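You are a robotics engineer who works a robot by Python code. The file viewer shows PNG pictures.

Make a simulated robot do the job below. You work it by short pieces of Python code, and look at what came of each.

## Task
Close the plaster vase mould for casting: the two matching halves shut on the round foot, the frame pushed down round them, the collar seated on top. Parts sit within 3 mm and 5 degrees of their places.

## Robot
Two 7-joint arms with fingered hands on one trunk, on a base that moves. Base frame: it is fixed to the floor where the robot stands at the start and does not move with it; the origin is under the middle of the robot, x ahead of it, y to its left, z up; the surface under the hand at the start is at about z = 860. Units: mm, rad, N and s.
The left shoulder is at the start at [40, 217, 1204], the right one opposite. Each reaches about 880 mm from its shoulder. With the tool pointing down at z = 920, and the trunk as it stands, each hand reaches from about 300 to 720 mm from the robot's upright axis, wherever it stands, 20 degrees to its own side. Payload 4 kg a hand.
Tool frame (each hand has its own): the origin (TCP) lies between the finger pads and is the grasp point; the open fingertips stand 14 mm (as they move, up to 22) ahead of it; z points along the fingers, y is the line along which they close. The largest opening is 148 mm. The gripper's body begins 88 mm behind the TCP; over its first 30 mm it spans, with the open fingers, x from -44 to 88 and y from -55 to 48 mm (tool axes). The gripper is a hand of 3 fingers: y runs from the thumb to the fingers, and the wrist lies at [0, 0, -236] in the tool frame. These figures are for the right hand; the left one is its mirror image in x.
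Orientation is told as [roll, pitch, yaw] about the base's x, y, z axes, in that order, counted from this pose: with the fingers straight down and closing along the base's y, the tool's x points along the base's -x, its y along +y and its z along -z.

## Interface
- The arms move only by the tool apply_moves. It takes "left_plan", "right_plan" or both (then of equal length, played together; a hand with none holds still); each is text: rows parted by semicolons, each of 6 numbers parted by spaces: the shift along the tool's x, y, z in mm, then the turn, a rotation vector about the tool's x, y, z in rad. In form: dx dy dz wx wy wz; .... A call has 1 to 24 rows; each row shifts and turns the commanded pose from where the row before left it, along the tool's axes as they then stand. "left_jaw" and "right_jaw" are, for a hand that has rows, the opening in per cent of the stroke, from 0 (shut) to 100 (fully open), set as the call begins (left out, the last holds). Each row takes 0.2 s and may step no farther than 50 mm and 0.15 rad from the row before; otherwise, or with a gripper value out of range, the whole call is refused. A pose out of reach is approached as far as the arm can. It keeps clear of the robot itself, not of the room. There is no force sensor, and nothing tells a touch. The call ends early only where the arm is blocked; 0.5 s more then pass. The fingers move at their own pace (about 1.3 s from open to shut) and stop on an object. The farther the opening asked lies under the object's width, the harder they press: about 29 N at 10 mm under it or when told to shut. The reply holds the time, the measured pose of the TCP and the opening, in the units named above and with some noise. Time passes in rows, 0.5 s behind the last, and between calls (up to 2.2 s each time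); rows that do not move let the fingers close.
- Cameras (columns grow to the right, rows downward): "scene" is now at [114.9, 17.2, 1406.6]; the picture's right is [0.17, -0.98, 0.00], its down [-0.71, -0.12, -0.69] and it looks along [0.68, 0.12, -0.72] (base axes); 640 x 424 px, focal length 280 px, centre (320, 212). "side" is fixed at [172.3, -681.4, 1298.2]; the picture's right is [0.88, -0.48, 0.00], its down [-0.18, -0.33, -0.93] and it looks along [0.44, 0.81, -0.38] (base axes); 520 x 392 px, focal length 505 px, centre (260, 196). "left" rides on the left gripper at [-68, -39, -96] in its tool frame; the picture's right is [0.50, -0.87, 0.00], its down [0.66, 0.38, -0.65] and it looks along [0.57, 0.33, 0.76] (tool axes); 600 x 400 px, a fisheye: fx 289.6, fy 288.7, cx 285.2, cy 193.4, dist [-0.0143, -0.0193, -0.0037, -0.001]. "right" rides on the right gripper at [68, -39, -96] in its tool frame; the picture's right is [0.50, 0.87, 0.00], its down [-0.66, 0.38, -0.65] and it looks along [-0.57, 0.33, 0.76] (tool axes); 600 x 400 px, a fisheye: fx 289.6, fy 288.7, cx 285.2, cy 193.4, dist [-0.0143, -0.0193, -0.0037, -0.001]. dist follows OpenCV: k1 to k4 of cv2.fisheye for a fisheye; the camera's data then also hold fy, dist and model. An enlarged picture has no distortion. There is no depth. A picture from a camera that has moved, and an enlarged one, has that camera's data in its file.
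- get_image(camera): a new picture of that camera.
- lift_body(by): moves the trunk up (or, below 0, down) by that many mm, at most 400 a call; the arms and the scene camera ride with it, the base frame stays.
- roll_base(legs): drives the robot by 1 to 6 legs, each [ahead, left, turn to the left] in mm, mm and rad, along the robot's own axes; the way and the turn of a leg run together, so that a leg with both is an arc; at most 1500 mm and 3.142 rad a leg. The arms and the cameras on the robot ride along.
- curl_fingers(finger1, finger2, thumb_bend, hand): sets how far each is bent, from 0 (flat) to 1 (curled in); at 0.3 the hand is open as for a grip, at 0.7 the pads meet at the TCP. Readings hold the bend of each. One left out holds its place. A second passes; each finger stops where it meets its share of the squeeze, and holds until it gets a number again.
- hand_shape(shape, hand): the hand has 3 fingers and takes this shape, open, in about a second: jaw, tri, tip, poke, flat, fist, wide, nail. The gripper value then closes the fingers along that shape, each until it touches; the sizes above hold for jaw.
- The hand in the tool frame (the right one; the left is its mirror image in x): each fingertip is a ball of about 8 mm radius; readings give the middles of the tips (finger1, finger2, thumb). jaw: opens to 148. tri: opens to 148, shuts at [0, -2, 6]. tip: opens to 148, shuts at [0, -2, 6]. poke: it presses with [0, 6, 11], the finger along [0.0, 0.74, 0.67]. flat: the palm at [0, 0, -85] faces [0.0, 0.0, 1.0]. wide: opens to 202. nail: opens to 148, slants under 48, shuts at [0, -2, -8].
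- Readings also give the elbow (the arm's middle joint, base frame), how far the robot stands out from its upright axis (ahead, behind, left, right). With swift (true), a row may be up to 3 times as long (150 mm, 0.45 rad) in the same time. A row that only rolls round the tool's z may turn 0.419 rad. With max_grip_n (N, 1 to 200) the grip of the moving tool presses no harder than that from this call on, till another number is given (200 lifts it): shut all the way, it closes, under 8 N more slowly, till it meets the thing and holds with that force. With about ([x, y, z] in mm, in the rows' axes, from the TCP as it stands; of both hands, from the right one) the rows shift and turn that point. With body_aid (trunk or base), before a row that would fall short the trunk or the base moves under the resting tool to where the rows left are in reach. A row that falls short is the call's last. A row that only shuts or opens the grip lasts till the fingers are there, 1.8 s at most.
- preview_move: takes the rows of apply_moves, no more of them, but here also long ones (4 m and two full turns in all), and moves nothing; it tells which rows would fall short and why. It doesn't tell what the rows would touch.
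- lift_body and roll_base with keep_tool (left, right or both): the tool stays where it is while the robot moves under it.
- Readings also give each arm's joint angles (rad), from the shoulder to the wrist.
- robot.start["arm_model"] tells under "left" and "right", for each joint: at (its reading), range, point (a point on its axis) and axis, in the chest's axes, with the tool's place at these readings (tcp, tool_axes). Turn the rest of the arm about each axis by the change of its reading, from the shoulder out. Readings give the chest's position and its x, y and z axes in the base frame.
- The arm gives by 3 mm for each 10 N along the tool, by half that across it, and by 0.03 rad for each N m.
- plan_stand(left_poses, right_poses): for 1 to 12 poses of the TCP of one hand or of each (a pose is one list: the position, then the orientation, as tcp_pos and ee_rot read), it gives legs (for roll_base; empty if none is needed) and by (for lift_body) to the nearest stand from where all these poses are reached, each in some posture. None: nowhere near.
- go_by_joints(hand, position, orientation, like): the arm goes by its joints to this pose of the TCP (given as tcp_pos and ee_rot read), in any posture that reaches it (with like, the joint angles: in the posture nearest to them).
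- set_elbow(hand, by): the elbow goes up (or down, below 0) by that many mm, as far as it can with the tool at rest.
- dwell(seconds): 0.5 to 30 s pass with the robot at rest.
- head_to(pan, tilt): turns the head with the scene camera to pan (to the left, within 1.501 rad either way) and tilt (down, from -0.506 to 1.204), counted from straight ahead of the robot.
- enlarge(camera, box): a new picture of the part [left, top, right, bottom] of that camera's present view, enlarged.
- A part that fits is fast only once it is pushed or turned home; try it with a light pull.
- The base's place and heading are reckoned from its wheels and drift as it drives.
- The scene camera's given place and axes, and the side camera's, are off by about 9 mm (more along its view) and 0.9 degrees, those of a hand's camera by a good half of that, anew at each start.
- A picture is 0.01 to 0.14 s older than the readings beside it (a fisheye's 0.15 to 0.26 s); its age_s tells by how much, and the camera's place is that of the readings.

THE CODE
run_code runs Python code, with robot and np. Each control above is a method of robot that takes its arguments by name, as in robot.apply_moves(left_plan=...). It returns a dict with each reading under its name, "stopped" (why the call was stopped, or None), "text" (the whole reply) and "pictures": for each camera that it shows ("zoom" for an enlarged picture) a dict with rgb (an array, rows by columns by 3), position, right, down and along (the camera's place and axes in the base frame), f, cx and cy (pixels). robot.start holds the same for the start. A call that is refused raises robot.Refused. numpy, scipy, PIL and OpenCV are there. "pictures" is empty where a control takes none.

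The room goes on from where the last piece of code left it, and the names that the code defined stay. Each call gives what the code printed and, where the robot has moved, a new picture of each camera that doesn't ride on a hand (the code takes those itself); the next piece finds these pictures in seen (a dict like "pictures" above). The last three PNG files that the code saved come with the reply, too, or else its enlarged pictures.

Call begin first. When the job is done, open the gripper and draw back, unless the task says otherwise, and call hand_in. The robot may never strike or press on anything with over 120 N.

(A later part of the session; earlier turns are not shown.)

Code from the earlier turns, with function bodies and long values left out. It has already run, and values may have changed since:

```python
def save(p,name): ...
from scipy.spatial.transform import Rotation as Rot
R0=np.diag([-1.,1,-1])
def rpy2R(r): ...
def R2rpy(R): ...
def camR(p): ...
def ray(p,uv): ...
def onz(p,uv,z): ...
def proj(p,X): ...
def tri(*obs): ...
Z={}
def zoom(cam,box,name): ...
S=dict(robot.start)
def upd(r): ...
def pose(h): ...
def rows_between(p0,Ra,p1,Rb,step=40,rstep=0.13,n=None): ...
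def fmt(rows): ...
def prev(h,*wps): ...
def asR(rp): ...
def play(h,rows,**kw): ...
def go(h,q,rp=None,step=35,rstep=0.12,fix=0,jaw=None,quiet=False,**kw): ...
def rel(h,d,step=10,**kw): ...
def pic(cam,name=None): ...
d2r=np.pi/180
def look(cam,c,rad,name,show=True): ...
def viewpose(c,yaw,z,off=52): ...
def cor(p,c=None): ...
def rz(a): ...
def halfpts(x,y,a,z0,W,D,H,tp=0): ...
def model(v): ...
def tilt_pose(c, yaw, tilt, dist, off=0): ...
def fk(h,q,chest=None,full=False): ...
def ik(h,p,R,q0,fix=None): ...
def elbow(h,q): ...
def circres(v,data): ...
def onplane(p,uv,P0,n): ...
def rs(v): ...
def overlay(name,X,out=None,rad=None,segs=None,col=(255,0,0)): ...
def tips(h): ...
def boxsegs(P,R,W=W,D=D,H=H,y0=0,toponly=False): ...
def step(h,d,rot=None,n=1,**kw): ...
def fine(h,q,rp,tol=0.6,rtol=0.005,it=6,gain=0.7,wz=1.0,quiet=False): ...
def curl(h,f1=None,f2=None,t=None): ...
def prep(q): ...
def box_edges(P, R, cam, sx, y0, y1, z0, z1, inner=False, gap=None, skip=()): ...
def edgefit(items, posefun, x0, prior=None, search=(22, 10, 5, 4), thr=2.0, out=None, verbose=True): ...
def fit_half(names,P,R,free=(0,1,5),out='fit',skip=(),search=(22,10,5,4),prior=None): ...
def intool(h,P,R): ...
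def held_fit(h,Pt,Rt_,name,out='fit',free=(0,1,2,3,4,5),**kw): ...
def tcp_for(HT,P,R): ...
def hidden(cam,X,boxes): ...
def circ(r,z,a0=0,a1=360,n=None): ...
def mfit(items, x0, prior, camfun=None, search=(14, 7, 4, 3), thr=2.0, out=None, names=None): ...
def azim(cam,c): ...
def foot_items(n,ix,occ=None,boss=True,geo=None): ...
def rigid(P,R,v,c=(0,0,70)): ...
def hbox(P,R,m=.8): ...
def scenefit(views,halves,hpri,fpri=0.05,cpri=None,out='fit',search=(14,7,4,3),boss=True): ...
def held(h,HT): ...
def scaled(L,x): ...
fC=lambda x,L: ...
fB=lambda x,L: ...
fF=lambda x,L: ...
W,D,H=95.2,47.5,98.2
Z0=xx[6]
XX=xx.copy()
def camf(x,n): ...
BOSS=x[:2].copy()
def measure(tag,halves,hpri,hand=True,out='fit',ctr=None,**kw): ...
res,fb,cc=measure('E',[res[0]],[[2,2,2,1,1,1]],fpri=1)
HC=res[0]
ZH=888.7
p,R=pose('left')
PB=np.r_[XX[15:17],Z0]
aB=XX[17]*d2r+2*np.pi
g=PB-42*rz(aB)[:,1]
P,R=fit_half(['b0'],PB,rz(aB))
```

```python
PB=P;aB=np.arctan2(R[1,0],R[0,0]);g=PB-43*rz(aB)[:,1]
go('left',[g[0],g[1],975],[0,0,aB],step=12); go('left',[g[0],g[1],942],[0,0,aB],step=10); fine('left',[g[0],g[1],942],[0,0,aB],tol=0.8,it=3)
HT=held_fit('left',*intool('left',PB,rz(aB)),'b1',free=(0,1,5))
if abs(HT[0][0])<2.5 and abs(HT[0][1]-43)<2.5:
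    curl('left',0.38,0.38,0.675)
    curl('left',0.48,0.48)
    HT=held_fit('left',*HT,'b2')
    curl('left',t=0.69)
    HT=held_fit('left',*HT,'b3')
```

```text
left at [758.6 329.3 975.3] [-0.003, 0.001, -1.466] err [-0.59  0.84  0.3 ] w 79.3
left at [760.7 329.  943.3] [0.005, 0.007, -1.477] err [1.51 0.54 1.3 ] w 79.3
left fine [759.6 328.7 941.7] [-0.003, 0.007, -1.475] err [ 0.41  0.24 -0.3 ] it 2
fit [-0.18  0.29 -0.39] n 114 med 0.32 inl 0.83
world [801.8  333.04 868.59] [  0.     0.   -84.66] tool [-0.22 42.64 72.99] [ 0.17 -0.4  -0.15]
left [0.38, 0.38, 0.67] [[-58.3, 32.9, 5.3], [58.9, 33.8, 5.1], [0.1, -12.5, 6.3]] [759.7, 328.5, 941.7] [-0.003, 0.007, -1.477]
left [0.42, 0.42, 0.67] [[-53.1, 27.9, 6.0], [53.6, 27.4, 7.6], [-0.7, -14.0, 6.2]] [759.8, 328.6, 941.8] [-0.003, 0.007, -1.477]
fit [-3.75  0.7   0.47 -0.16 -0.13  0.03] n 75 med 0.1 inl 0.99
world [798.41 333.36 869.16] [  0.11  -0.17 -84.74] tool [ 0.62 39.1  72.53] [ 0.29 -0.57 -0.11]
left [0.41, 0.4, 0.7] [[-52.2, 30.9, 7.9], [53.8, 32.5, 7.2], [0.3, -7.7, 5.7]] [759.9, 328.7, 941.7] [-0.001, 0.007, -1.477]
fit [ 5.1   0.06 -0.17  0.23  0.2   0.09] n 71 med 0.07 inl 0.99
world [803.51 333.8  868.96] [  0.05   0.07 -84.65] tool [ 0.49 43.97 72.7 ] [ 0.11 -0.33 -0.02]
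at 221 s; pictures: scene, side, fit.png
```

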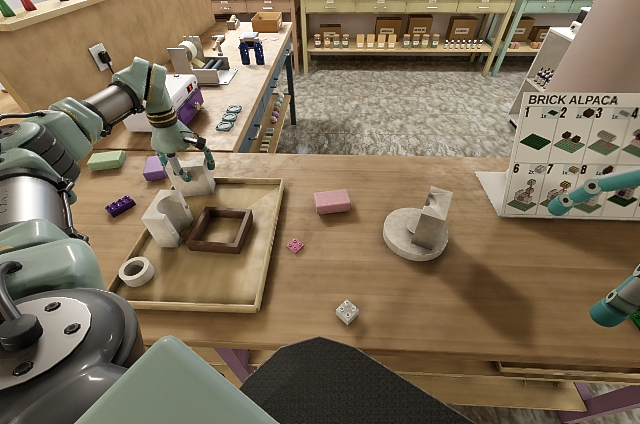

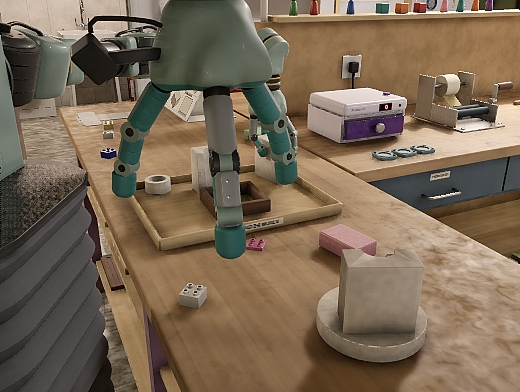

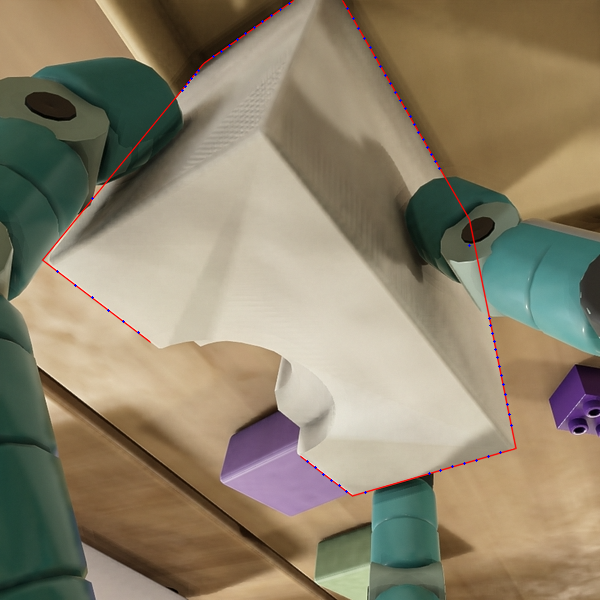

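```python
rel('left',[0,0,15],step=4); upd(robot.dwell(seconds=0.5))
HT=held_fit('left',*HT,'b4')
go('left',[755,320,1015],[0,0,aB],step=12)
go('left',[745,170,1015],[0,0,245*d2r],step=25,rstep=0.1)
go('left',[680,20,1015],[0,0,190*d2r],step=25,rstep=0.1)
aG=np.arctan2(HC[1][1,0],HC[1][0,0])+np.pi;RG=rz(aG)
go('left',[645,-150,1015],[0,0,aG],step=25,rstep=0.1);upd(robot.dwell(seconds=0.5))
HT=held_fit('left',*HT,'b5')
p,R=tcp_for(HT,np.r_[BOSS,ZH+30]-22*RG[:,1],RG);go('left',p,R,step=10);upd(robot.dwell(seconds=0.5))
res,fb,cc=measure('F',[HC,held('left',HT)],[[.5,.5,.3,.05,.05,.3],[3,3,3,2,2,2]],fpri=.5);print(S['left_joint angles'])
```

```text
left moved [-1.  -0.3 17.2] asked [ 0.  0. 15.] at [758.9 328.4 958.9] [-0.004, 0.007, -1.477]
fit [ 1.35  0.26 -2.97 -0.2   3.05 -0.19] n 73 med 0.16 inl 0.97
world [799.81 333.01 883.07] [ -3.18   0.15 -84.85] tool [ 0.71 41.61 75.57] [-2.95 -0.24 -0.23]
left at [ 756.3  320.7 1015.5] [0.007, -0.002, -1.468] err [1.3 0.7 0.5] w 50.4
left at [ 742.6  169.3 1012.6] [0.001, -0.004, -2.008] err [-2.4 -0.7 -2.4] w 50.6
left at [ 680.8   19.  1016.9] [-0.004, 0.0, -2.967] err [ 0.8 -1.   1.9] w 50.0
left at [ 644.8 -148.9 1013.8] [0.001, -0.001, 2.636] err [-0.2  1.1 -1.2] w 49.4
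fit [-1.18 -0.13 -0.38  1.17 -0.74 -0.2 ] n 72 med 0.12 inl 0.96
world [ 624.98 -184.13  937.9 ] [ -4.27  -0.23 150.73] tool [-0.14 40.61 75.84] [-4.33 -0.16 -0.43]
left at [ 626.7 -191.1  990.1] [0.076, 0.002, 2.654] err [ 0.67 -1.2  -1.16] w 49.3
n 603 med 0.27 inl 0.97
foot [ 593.33 -249.82]
half [ 593.2  -249.94  888.71] [ -0.03   0.16 -28.8 ] rel boss (own axes) [-0.06 -0.17  0.85]
half [ 605.47 -231.82  919.65] [  0.19   0.12 152.13] rel boss (own axes) [ -2.39 -21.48  31.87]
 cam sF [-0.35  0.33  0.91  0.74  0.74  1.97]
 cam dF [-0.09  0.06  0.07 -0.14 -0.2  -0.13]
 cam lF [ 0.02  0.9   1.07 -1.26  0.67 -2.92]
[1.496, 0.513, -1.36, 1.365, -2.314, 2.037, 1.838]
at 234 s; pictures: scene, side, fit.png
```

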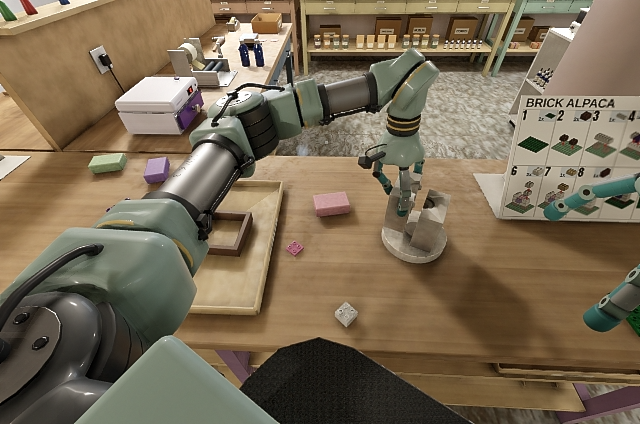

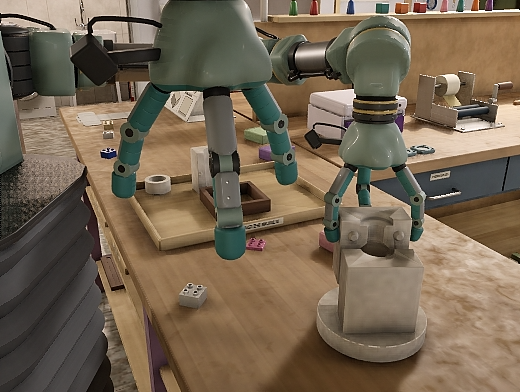

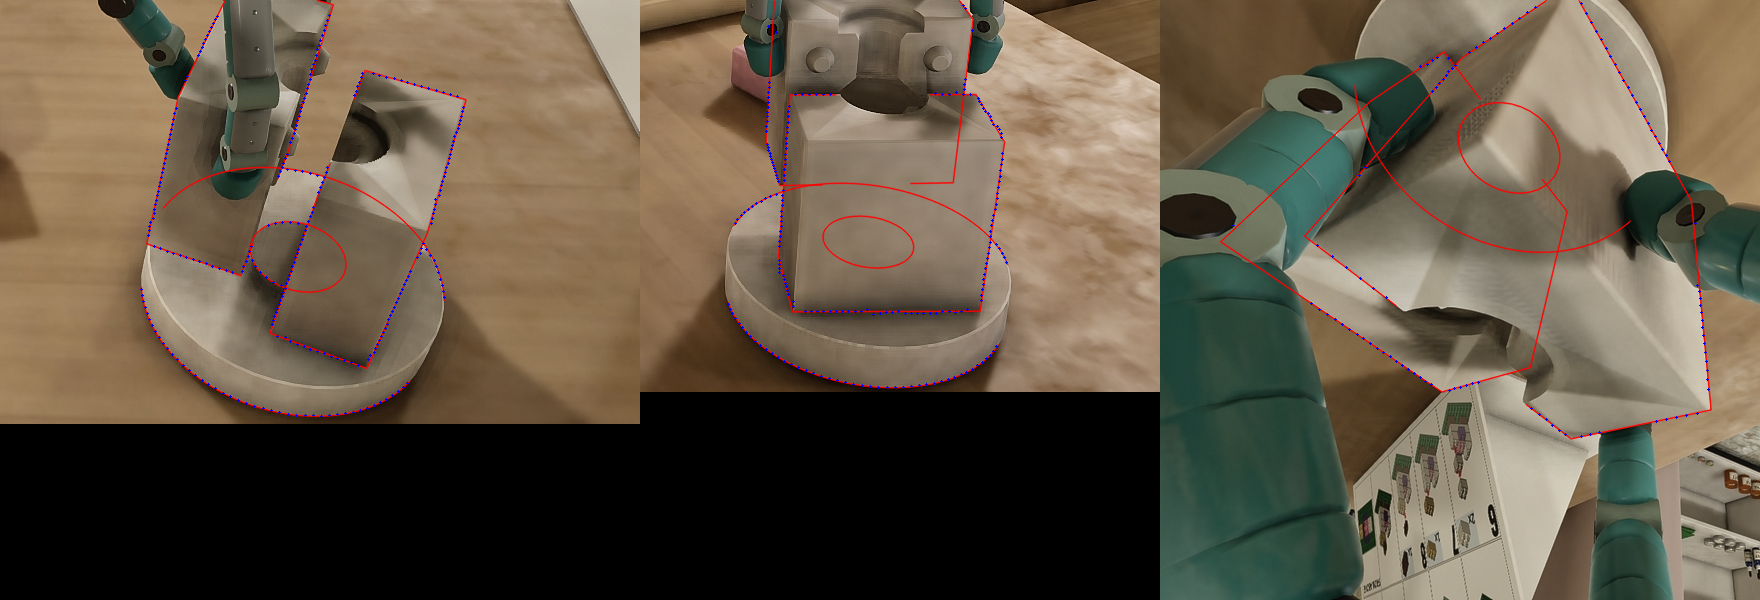

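```python
def relB(res):
    (Pc,Rc),(Pb,Rb)=res;Rt=Rc@rz(np.pi)
    t=Rt.T@(Pb-Pc);top=Rt.T@(Pb+Rb@[0,0,H]-Pc-Rc@[0,0,H]);print('B vs C: bottom',t,'top',top,'rot',Rot.from_matrix(Rt.T@Rb).as_rotvec()/d2r);return t
HC=(res[0][0],rz(-28.75*d2r));RG=rz(151.25*d2r);HT=intool('left',*res[1]);C0=np.r_[HC[0][:2],ZH]
p,R=tcp_for(HT,C0+[0,0,13]-19*RG[:,1],RG);go('left',p,R,step=6)
p,R=tcp_for(HT,C0+[0,0,3]-18*RG[:,1],RG);go('left',p,R,step=4)
HP=[[.5,.5,.3,.05,.05,.3],[2,2,2,1,1,1]]
res,fb,cc=measure('G',[HC,held('left',HT)],HP,fpri=.5,out=None);t=relB(res)
```

```text
left at [ 624.1 -191.6  973.5] [0.071, -0.001, 2.637] err [-0.11  1.27  1.1 ] w 49.3
left at [ 623.1 -194.8  962.3] [0.073, -0.001, 2.639] err [-0.63 -1.05 -0.1 ] w 49.3
n 617 med 0.23 inl 0.94
foot [ 593.5 -250. ]
half [ 593.36 -250.    888.68] [  0.04   0.04 -28.73] rel boss (own axes) [-0.12 -0.06  0.83]
half [ 601.4  -234.89  892.37] [ -0.13   0.01 151.21] rel boss (own axes) [  0.35 -17.06   4.48]
 cam sG [-0.19  0.1   1.37  0.34  1.01  1.75]
 cam dG [-0.11  0.09 -0.08 -0.04 -0.08 -0.11]
 cam lG [ 0.46  0.16 -0.61 -2.68 -0.58 -5.13]
B vs C: bottom [  0.21 -17.11   3.68] top [  0.3  -16.95   3.68] rot [-0.09  0.05 -0.06]
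at 236 s; pictures: scene, side, 394_zoom.png, 396_zoom.png, 398_zoom.png
```

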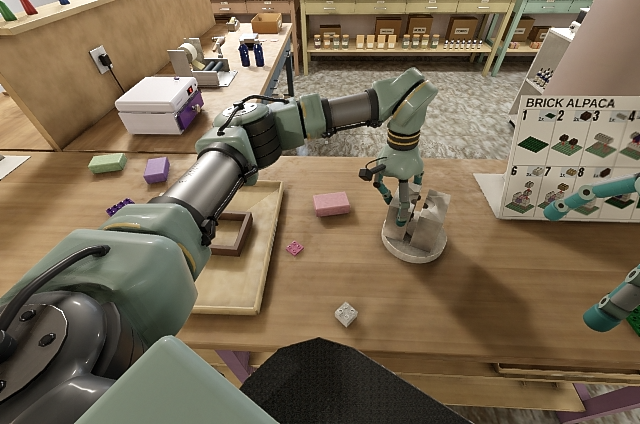

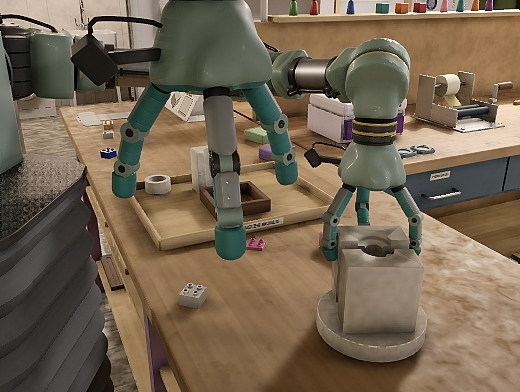

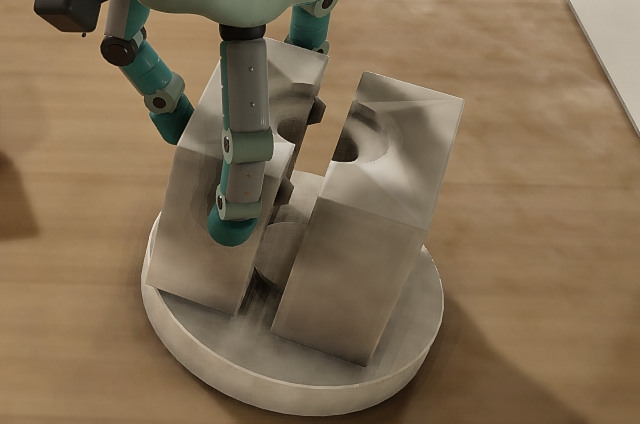

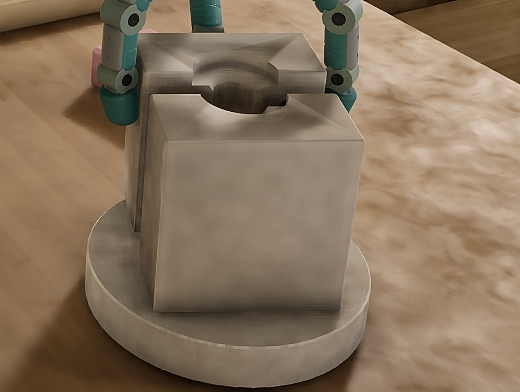

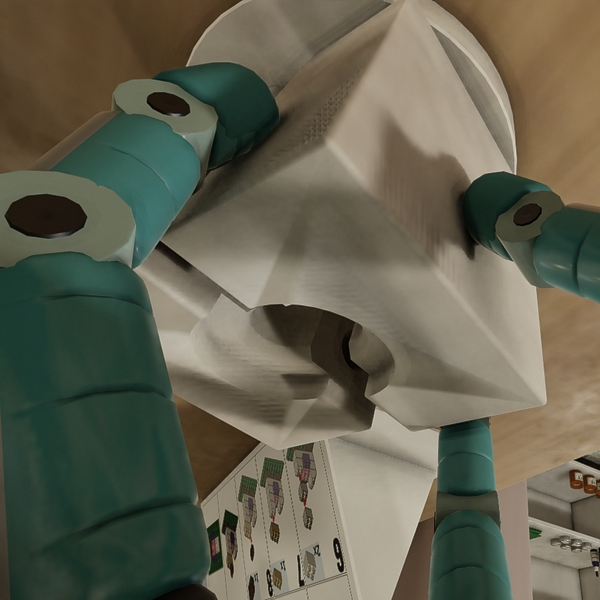

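```python
HT=intool('left',*res[1])
step('left',RG@[-0.2,0,-3.2],n=2);step('left',RG@[0,9,0],n=4)
res,fb,cc=measure('H',[HC,held('left',HT)],HP,fpri=.5,search=(10,6,4,3));t=relB(res)
```

```text
n 618 med 0.25 inl 0.94
foot [ 593.33 -250.02]
half [ 593.3  -250.    888.79] [  0.02   0.02 -28.61] rel boss (own axes) [-0.04 -0.    0.94]
half [ 597.97 -242.14  888.71] [ -0.08   0.1  151.08] rel boss (own axes) [-0.25 -9.14  0.85]
 cam sH [-0.11  0.18  1.23 -0.22  0.87  0.57]
 cam dH [-0.04  0.15  0.12 -0.22 -0.04 -0.14]
 cam lH [-0.03  0.55 -0.81 -0.47 -0.5  -2.52]
B vs C: bottom [-0.34 -9.14 -0.08] top [-0.12 -9.03 -0.08] rot [-0.06  0.12 -0.31]
at 238 s; pictures: scene, side, fit.png
```

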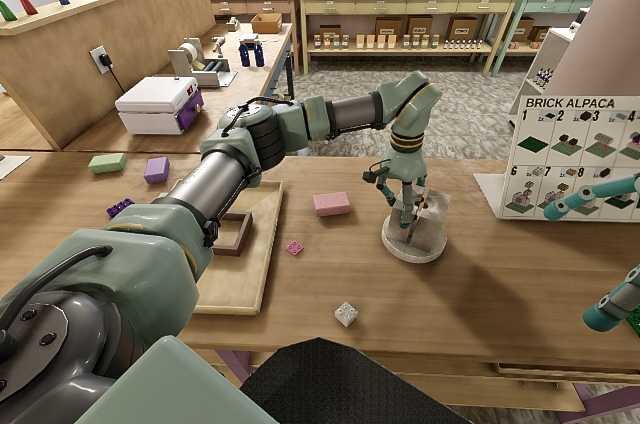

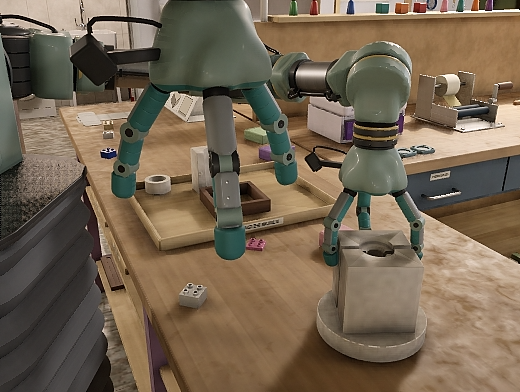

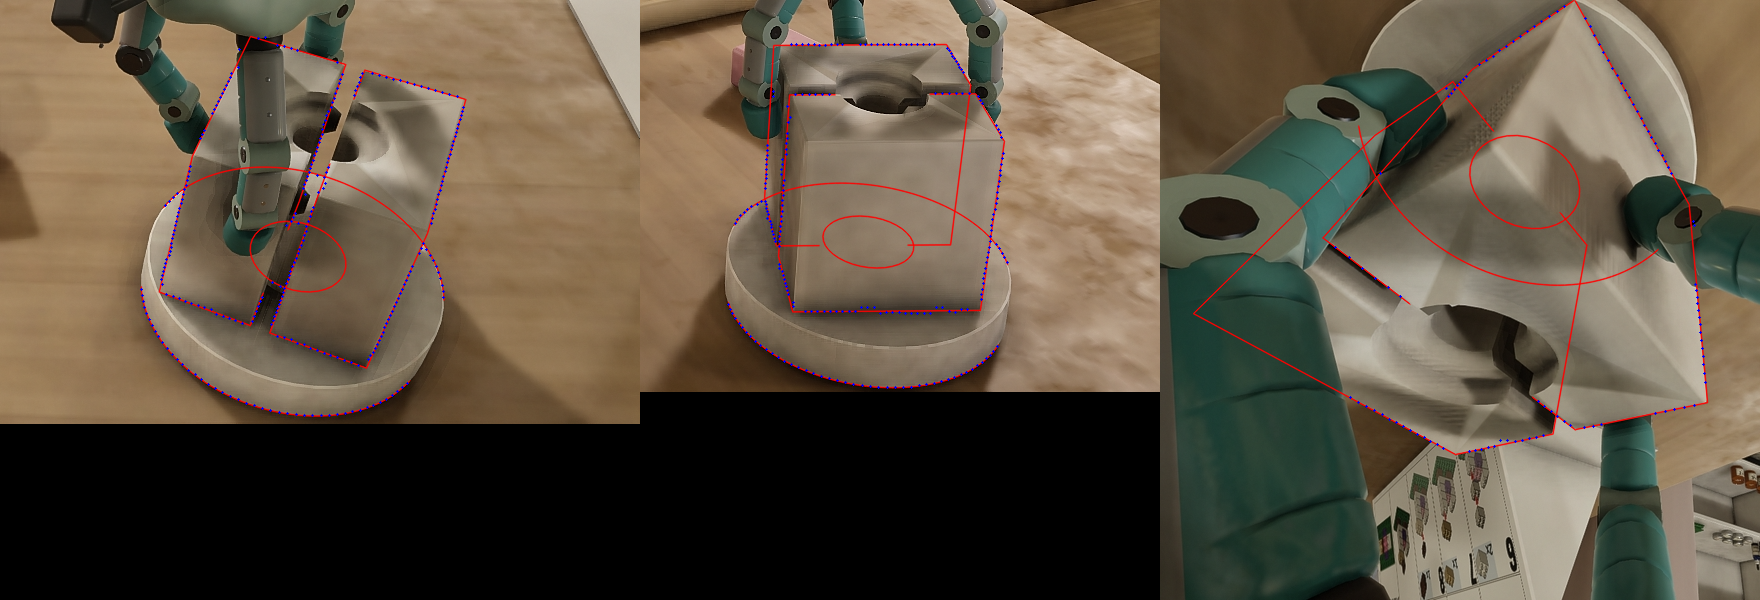

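```python
HT=intool('left',*res[1])
step('left',RG@[0.2,6,0.2],n=4)
HP=[[1,1,.3,.5,.2,.5],[2,2,2,1,1,1]]
res,fb,cc=measure('I',[HC,held('left',HT)],HP,fpri=.5,search=(8,5,3));t=relB(res)
```

```text
n 602 med 0.3 inl 0.94
foot [ 593.29 -249.99]
half [ 593.24 -249.79  888.88] [  0.13   0.06 -28.57] rel boss (own axes) [-0.13  0.16  1.03]
half [ 595.46 -247.41  888.57] [ -0.16   0.06 151.06] rel boss (own axes) [-0.66 -3.31  0.71]
 cam sI [-0.06  0.12  1.2  -0.27  0.65  0.52]
 cam dI [-0.04  0.15  0.17 -0.23 -0.08 -0.05]
 cam lI [-0.02  0.99 -0.07 -0.01  0.48 -2.49]
B vs C: bottom [-0.81 -3.15 -0.32] top [-0.62 -3.11 -0.32] rot [-0.03  0.11 -0.38]
at 239 s; pictures: scene, side, fit.png
```

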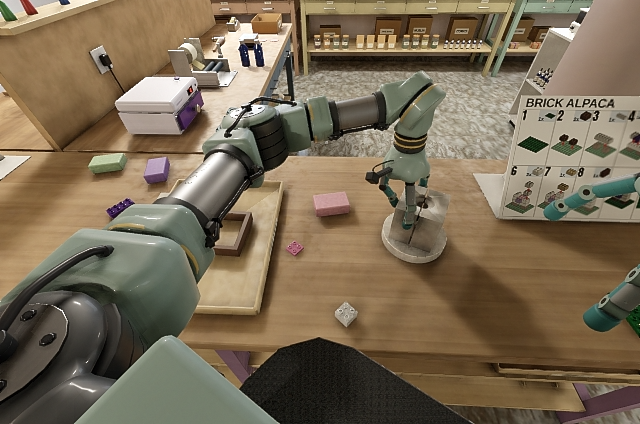

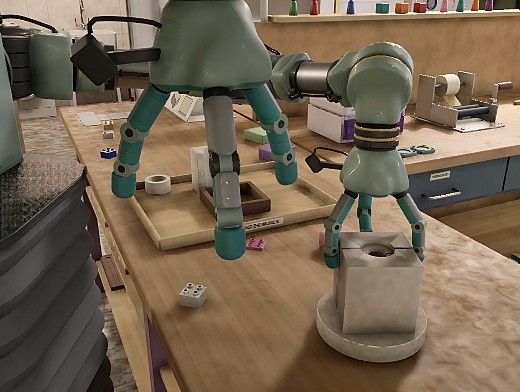

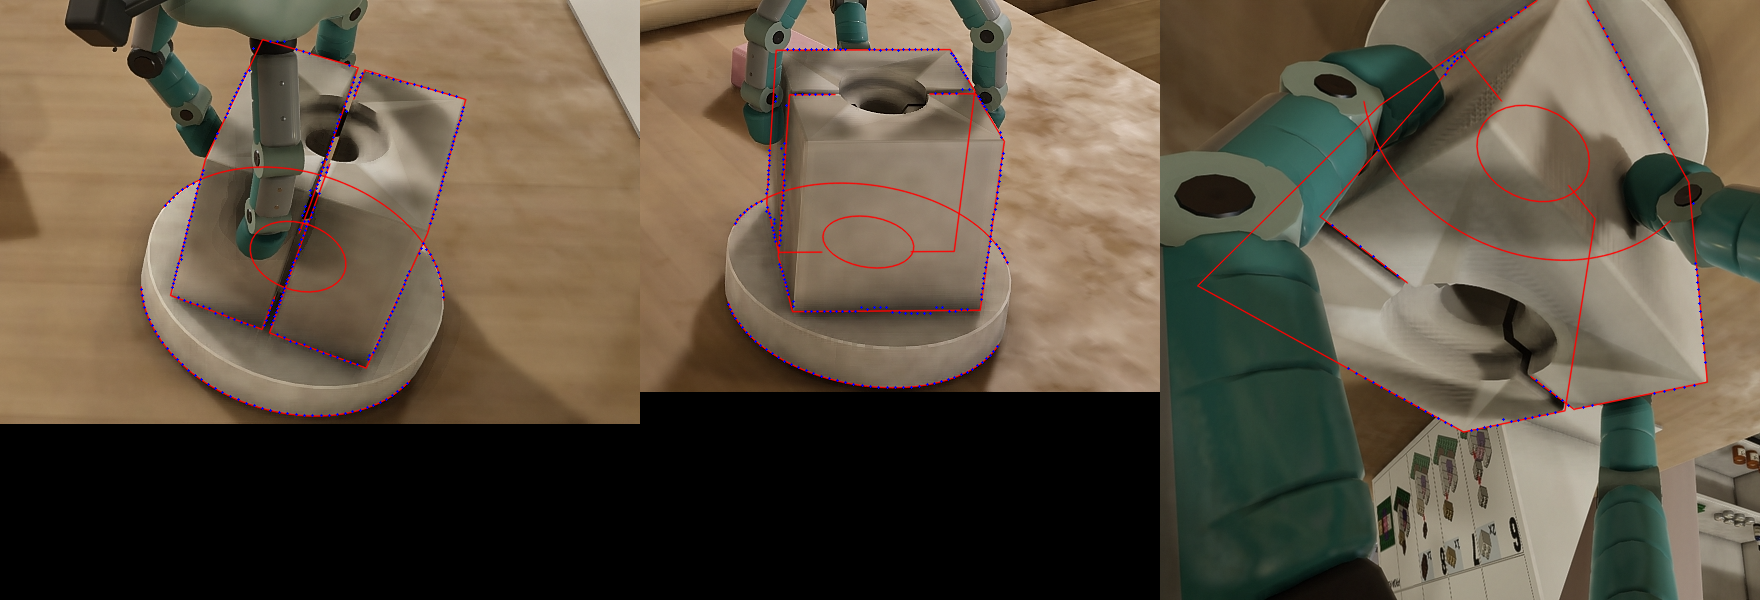

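```python
HT=intool('left',*res[1])
step('left',RG@[0.6,3.3,0],n=3)
res,fb,cc=measure('J',[HC,held('left',HT)],HP,fpri=.5,search=(6,4,3),out=None);t=relB(res)
for n in ['sJ','dJ','lJ']: save(Z[n],n+'.png')
```

```text
n 486 med 0.2 inl 0.96
foot [ 593.49 -249.78]
half [ 593.21 -249.96  888.81] [  0.18   0.23 -28.75] rel boss (own axes) [-0.16 -0.29  0.96]
half [ 593.4  -249.46  888.79] [ -0.26   0.13 151.3 ] rel boss (own axes) [ 0.23 -0.24  0.94]
 cam sJ [-0.21  0.07  0.67  0.19  0.59  1.72]
 cam dJ [-0.01  0.04  0.1  -0.09 -0.06 -0.11]
 cam lJ [-0.71  0.45  0.35 -0.08 -0.5  -2.14]
B vs C: bottom [ 0.08 -0.53 -0.02] top [ 0.68 -0.38 -0.02] rot [-0.09  0.35  0.06]
at 240 s; pictures: scene, side, sJ.png, dJ.png, lJ.png
```

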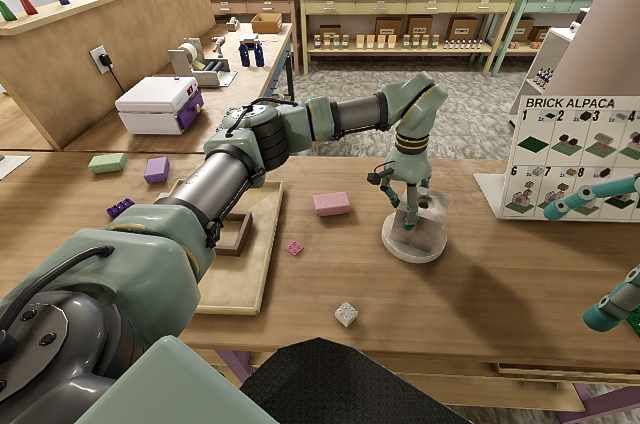

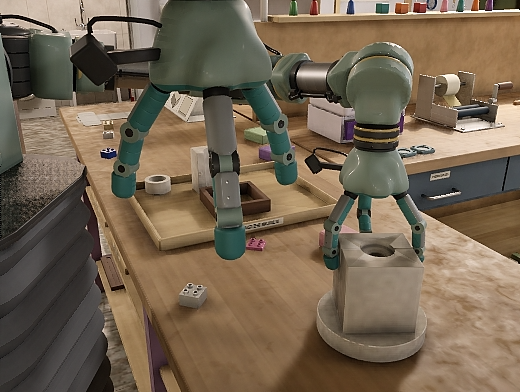

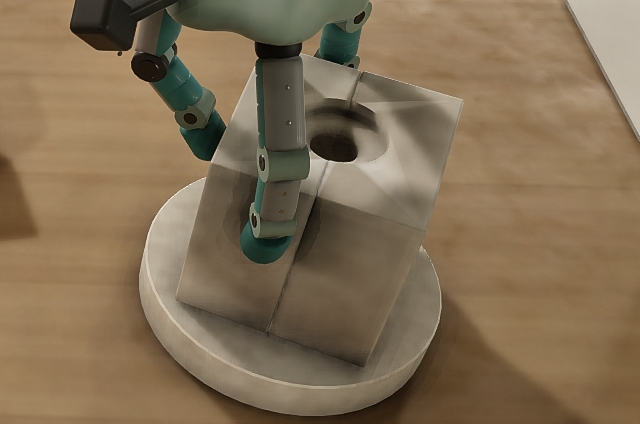

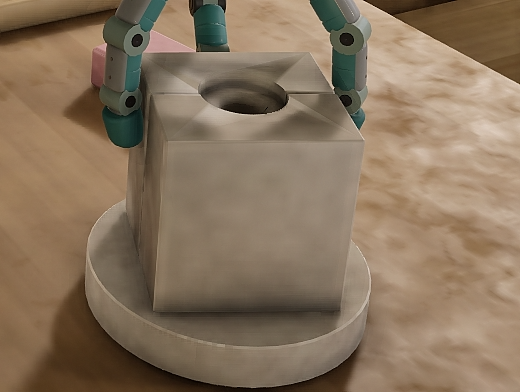

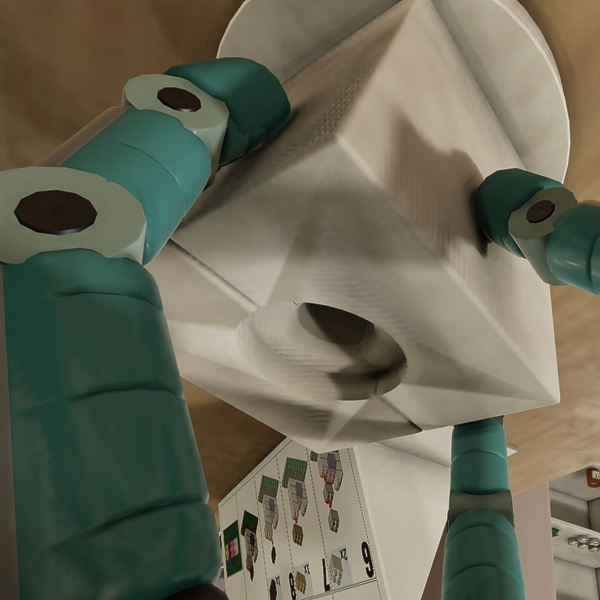

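```python
HB=res[1]
step('left',RG@[-0.2,0.9,-0.3],n=2)
curl('left',0.36,0.36,0.655)
curl('left',0.32,0.32,0.6)
p,R=pose('left');go('left',p+[0,0,75],R,step=12)
go('left',viewpose(np.r_[BOSS,0],181*d2r,1035,10),[0,0,181*d2r]);upd(robot.dwell(seconds=0.5))
look('left',np.r_[BOSS,960],80,'m0')
look('scene',np.r_[BOSS,935],85,'m1');look('side',np.r_[BOSS,935],85,'m2',show=False)
res,fb,cc=scenefit(['m1','m2','m0'],[HC,HB],[[1,1,.3,.3,.3,.5]]*2,fpri=.5,search=(6,4,3),cpri={'scene':[1]*3+[2]*3,'left':[.7]*3+[2]*3},out=None);t=relB(res)
```

```text
left [0.36, 0.36, 0.65] [[-61.1, 34.6, 6.5], [61.9, 36.3, 5.8], [-0.7, -17.0, 6.5]] [612.7, -211.0, 960.5] [0.075, -0.001, 2.639]
left [0.32, 0.32, 0.6] [[-68.7, 39.2, 6.6], [67.2, 39.1, 5.9], [-0.5, -26.6, 5.4]] [612.8, -210.8, 960.5] [0.075, -0.001, 2.639]
left at [ 613.7 -209.4 1035.9] [0.075, -0.001, 2.639] err [0.9 1.4 0.4] w 79.6
left at [ 584.5 -248.3 1033.9] [0.001, 0.002, -3.129] err [-0.38 -3.22 -1.1 ] w 79.6
n 507 med 0.2 inl 0.97
foot [ 593.42 -249.79]
half [ 593.01 -250.76  888.76] [  0.11   0.19 -29.08] rel boss (own axes) [ 0.11 -1.04  0.91]
half [ 592.84 -250.31  888.78] [  0.03  -0.15 151.08] rel boss (own axes) [0.26 0.74 0.93]
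 cam m1 [-0.26  0.05  0.7   0.3   0.28  1.76]
 cam m2 [-0.04  0.03  0.12 -0.06 -0.13 -0.06]
 cam m0 [ 0.    0.24  0.07 -0.42  1.56 -1.76]
B vs C: bottom [ 0.36 -0.31  0.02] top [ 0.44 -0.54  0.02] rot [0.14 0.04 0.15]
at 247 s; pictures: scene, side, m0.png, m1.png
```

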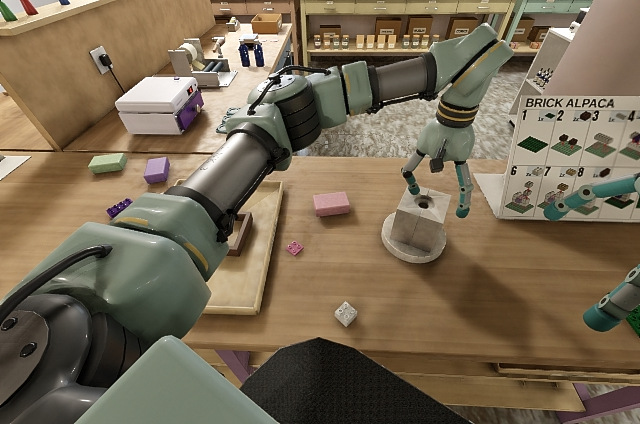

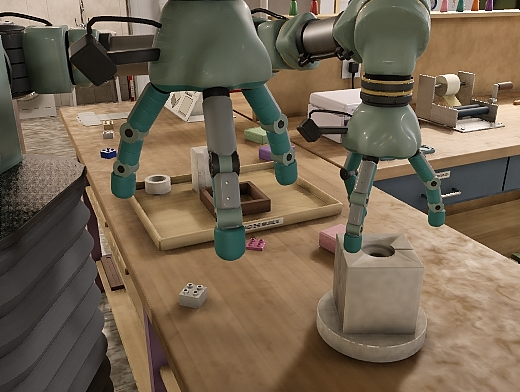

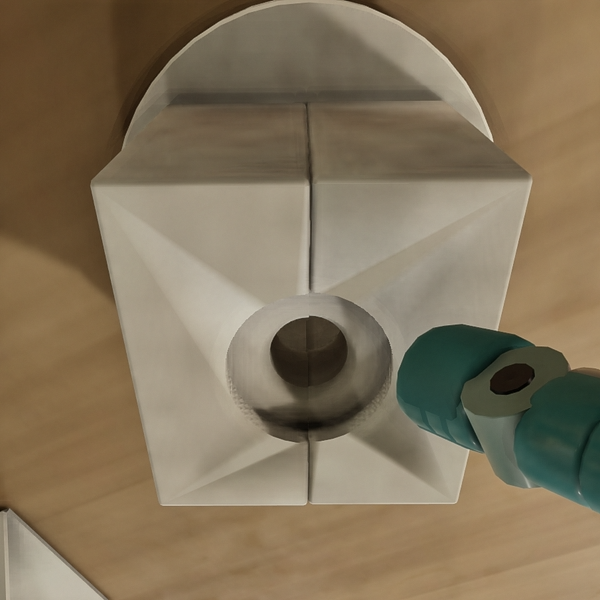

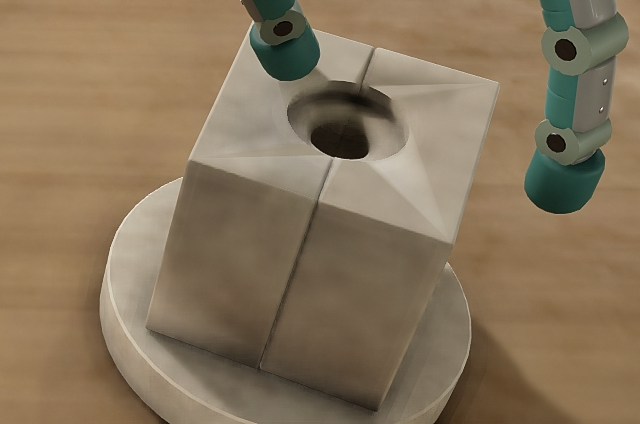

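```python
HC,HB=res;MC=np.r_[(HC[0][:2]+HB[0][:2])/2,ZH];aM=-29.0*d2r
PF=np.r_[XX[18:20],Z0];aFr=XX[20]*d2r;FW,FH=XX[10:12]
go('left',[640,-100,1060],[0,0,150*d2r]);go('left',[630,150,1030],[0,0,83*d2r])
# camera straight over the frame
yaw=aFr+90*d2r+30*d2r
go('left',viewpose(PF,yaw,1010,-20),[0,0,yaw]);upd(robot.dwell(seconds=0.5));look('left',PF+[0,0,13],80,'f3')
for n,pts in {'f0':[(135,145),(488,125),(457,417),(187,431)],'f1':[(167,188),(508,170),(476,445),(212,454)],'f2':[(133,218),(466,199),(443,464),(186,476)]}.items():
    print(n,[(rz(aFr).T@(onz(cor(Z[n]),uv,Z0+FH)-PF))[:2] for uv in pts])
for n,pts in {'f0':[(195,388),(442,380)],'f1':[(222,415),(462,405)],'f2':[(195,435),(430,425)]}.items():
    print(n,'bottom',[(rz(aFr).T@(onz(cor(Z[n]),uv,Z0)-PF))[:2] for uv in pts])
```

```text
left at [ 640.8  -96.6 1060.9] [-0.001, 0.006, 2.615] err [0.8 3.4 0.9] w 79.6
left at [ 626.9  150.2 1029.3] [0.006, -0.006, 1.454] err [-3.1  0.2 -0.7] w 79.6
left at [ 614.5  202.9 1011. ] [0.003, 0.007, 1.975] err [1.2 0.  1. ] w 79.6
f0 [array([50.39, 50.18]), array([ 50.59, -50.84]), array([-48.78, -50.76]), array([-50.08,  49.26])]
f1 [array([-50.79,  50.62]), array([50.44, 50.29]), array([ 50.55, -49.93]), array([-50.06, -48.81])]
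f2 [array([-50.32, -50.75]), array([-50.4 ,  50.49]), array([50.54, 50.31]), array([ 50.86, -50.01])]
f0 bottom [array([-48.05,  48.62]), array([-49.24, -49.15])]
f1 bottom [array([-48.3 , -48.99]), array([ 49.41, -49.37])]
f2 bottom [array([ 50.31, -49.13]), array([50.73, 48.73])]
at 254 s; pictures: scene, side, f3.png
```

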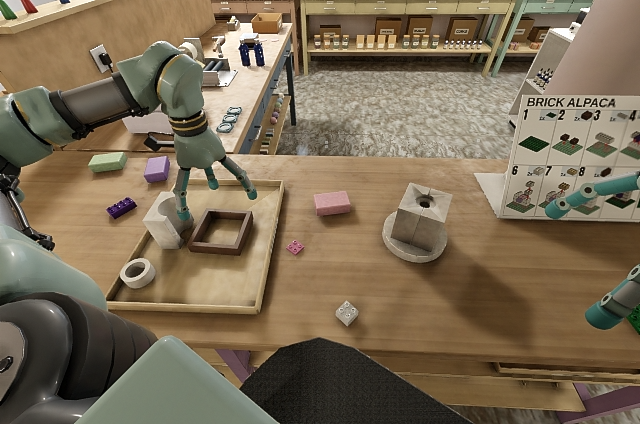

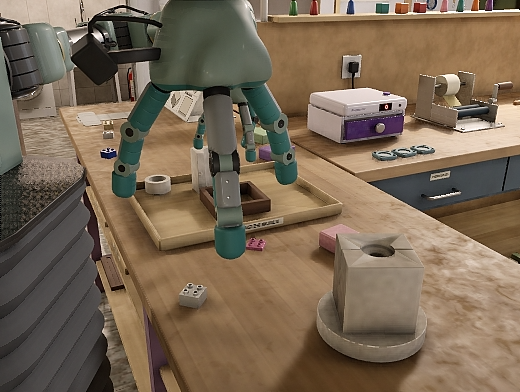

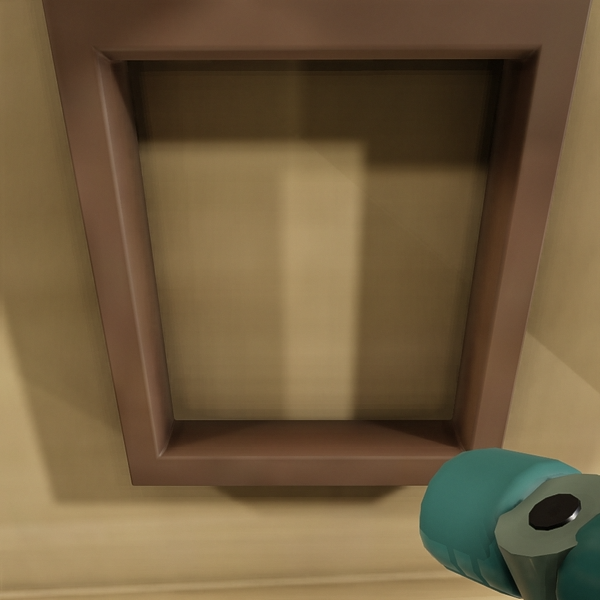

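```python
print(S['left_joint angles'])
go('left',[PF[0],PF[1],1040],[0,0,60*d2r])
q,e=ik('left',[PF[0],PF[1],1040],[0,0,aFr],np.array([1.6,1.3,-1.5,1.8,-2,2,-1.4]),fix=(0,1.55));print(q,e)
if S['left_joint angles'][0]<1.1:
    r=upd(robot.go_by_joints(hand='left',position=[PF[0],PF[1],1060],orientation=[0,0,aFr],like=q.tolist()))
go('left',[PF[0],PF[1],1030],[0,0,aFr]);print(S['left_joint angles'],S['left_elbow'])
curl('left',0.24,0.24,0.3)
print(tips('left'))
def frame_edges(P,R,cam):
    c=R.T@(np.array(cam)-P);E=box_edges(P,R,cam,FW/2,-FW/2,FW/2,0,FH)
    return E
def fit_frame(names,P,R,prior,out='fit',search=(14,7,4,3),occ=None):
    PR=lambda x:rigid(P,R,x[:6],(0,0,13))
    items=[(n,frame_edges(P,R,cor(Z[n])['position']),lambda x,L:PR(x)[0]+L@PR(x)[1].T,occ) for n in names]
    x=mfit(items,np.zeros(6),prior,out=out,search=search);P,R=PR(x);print('frame',P,Rot.from_matrix(R).as_euler('xyz')/d2r,'tool',intool('left',P,R)[0],Rot.from_matrix(R0@intool('left',P,R)[1]).as_rotvec()/d2r);return P,R
go('left',[PF[0],PF[1],985],[0,0,aFr],step=15);upd(robot.dwell(seconds=0.5))
look('left',PF+[0,0,13],95,'f4',show=False)
P,R=fit_frame(['f4'],PF,rz(aFr),[3,3,.01,.01,.01,2])
```

```text
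[1.745, 1.511, -1.613, 1.96, -2.213, 2.073, 0.744]
left at [ 615.4  222.  1039. ] [-0.002, 0.001, 1.048] err [-0.43 -0.74 -1.  ] w 79.6
[ 1.55  1.52 -1.32  1.9  -2.3   2.25 -1.52] 9.956913574732682e-06
left at [ 615.6  222.5 1031.6] [0.005, 0.005, -0.128] err [-0.23 -0.24  1.6 ] w 79.6
[1.742, 1.538, -1.536, 1.927, -2.272, 2.203, -1.485] [438.1, 436.3, 1216.6]
left [0.24, 0.24, 0.3] [[-76.4, 44.2, 3.2], [76.3, 43.7, 3.1], [0.6, -79.4, 7.1]] [615.5, 222.5, 1031.8] [0.004, 0.006, -0.125]
[[ 696.8   256.84 1028.32]
 [ 545.23  275.39 1029.33]
 [ 604.96  143.83 1024.39]]
left at [616.4 223.1 984.7] [-0.003, -0.001, -0.128] err [ 0.57  0.36 -0.3 ] w 132.5
n 143 med 0.24 inl 0.76
frame [614.97 222.21 868.58] [-0.   -0.   -7.21] tool [  1.12  -0.44 116.22] [0.29 0.06 0.12]
at 261 s; pictures: scene, side, fit.png
```

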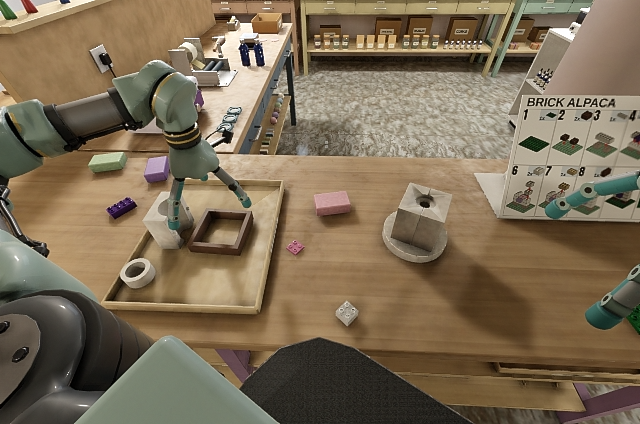

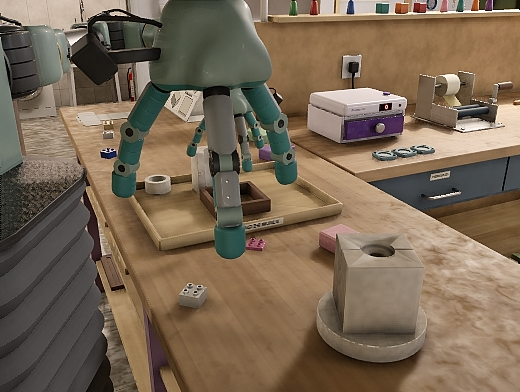

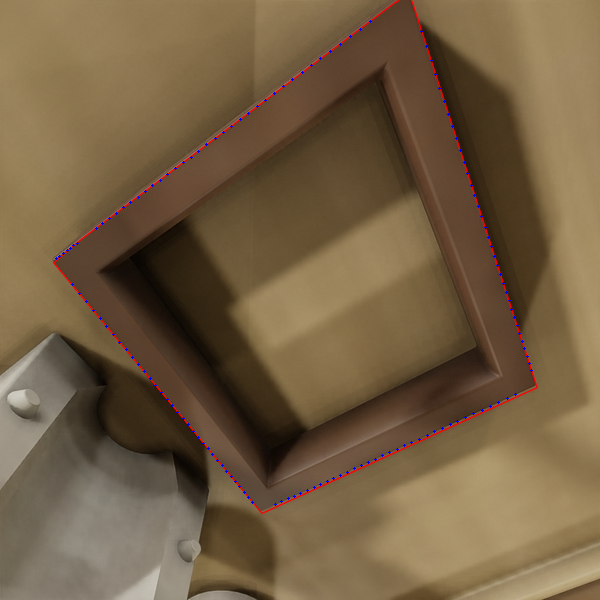

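```python
PF=P;aFr=np.arctan2(R[1,0],R[0,0])
go('left',[PF[0],PF[1],920],[0,0,aFr],step=12);go('left',[PF[0],PF[1],894],[0,0,aFr],step=8);fine('left',[PF[0],PF[1],894],[0,0,aFr],tol=1,it=3)
curl('left',0.285,0.285,0.37)
curl('left',0.42,0.42)
p=pic('left','a');p['cam']='left'
look('scene',PF+[0,0,40],120,'b')
```

```text
left at [612.9 222.5 919.3] [0.004, -0.003, -0.124] err [-2.07  0.29 -0.7 ] w 132.5
left at [616.9 221.9 894.4] [0.004, -0.005, -0.126] err [ 1.93 -0.31  0.4 ] w 132.5
left fine [615.7 221.1 894.9] [0.001, 0.002, -0.128] err [ 0.73 -1.11  0.9 ] it 2
left [0.28, 0.28, 0.34] [[-73.1, 42.6, 4.8], [73.8, 43.2, 4.6], [-0.9, -70.0, 6.2]] [615.8, 221.1, 894.9] [0.002, 0.002, -0.128]
left [0.42, 0.42, 0.38] [[-51.8, 29.9, 5.8], [51.6, 29.5, 5.3], [0.1, -68.9, 5.6]] [615.8, 221.1, 894.9] [0.002, 0.002, -0.128]
at 268 s; pictures: scene, side, a.png, b.png
```

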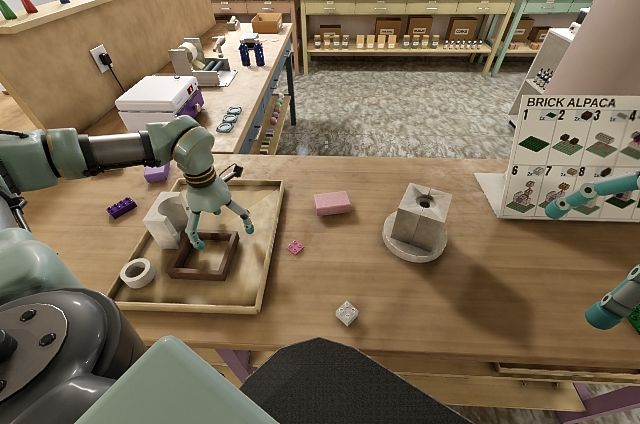

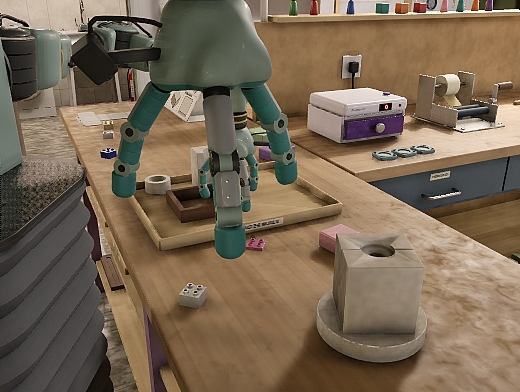

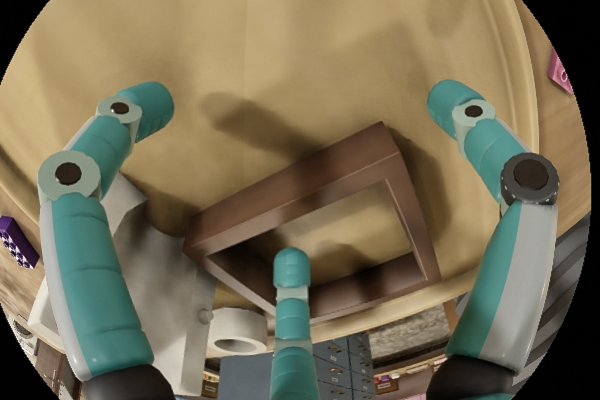

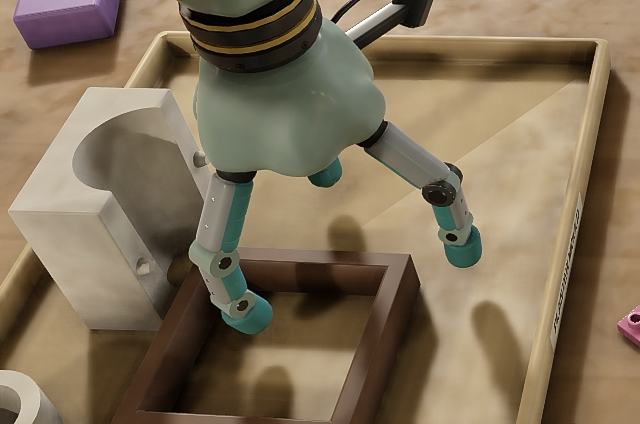

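```python
p,R=pose('left');go('left',p+[0,0,95],R,step=12)
curl('left',0.24,0.24,0.3)
c=onz(cor(dict(pic('scene'),cam='scene')),(204,252),Z0+FH);print(c)
go('left',[c[0]+25,c[1]-5,1010],[0,0,aFr]);upd(robot.dwell(seconds=0.5))
look('left',[c[0],c[1],885],120,'f5')
look('scene',[550,290,900],150,'b')
```

```text
left at [613.3 221.2 990.5] [0.001, 0.002, -0.128] err [-2.5  0.1  0.6] w 96.3
left [0.27, 0.25, 0.3] [[-74.6, 43.1, 3.7], [75.9, 43.8, 2.8], [0.5, -82.3, 5.6]] [613.4, 221.6, 990.3] [0.002, 0.002, -0.128]
[540.45 241.95 895.27]
left at [ 566.2  236.1 1009.5] [0.002, 0.001, -0.128] err [ 0.75 -0.85 -0.5 ] w 133.7
at 273 s; pictures: scene, side, f5.png, b.png
```

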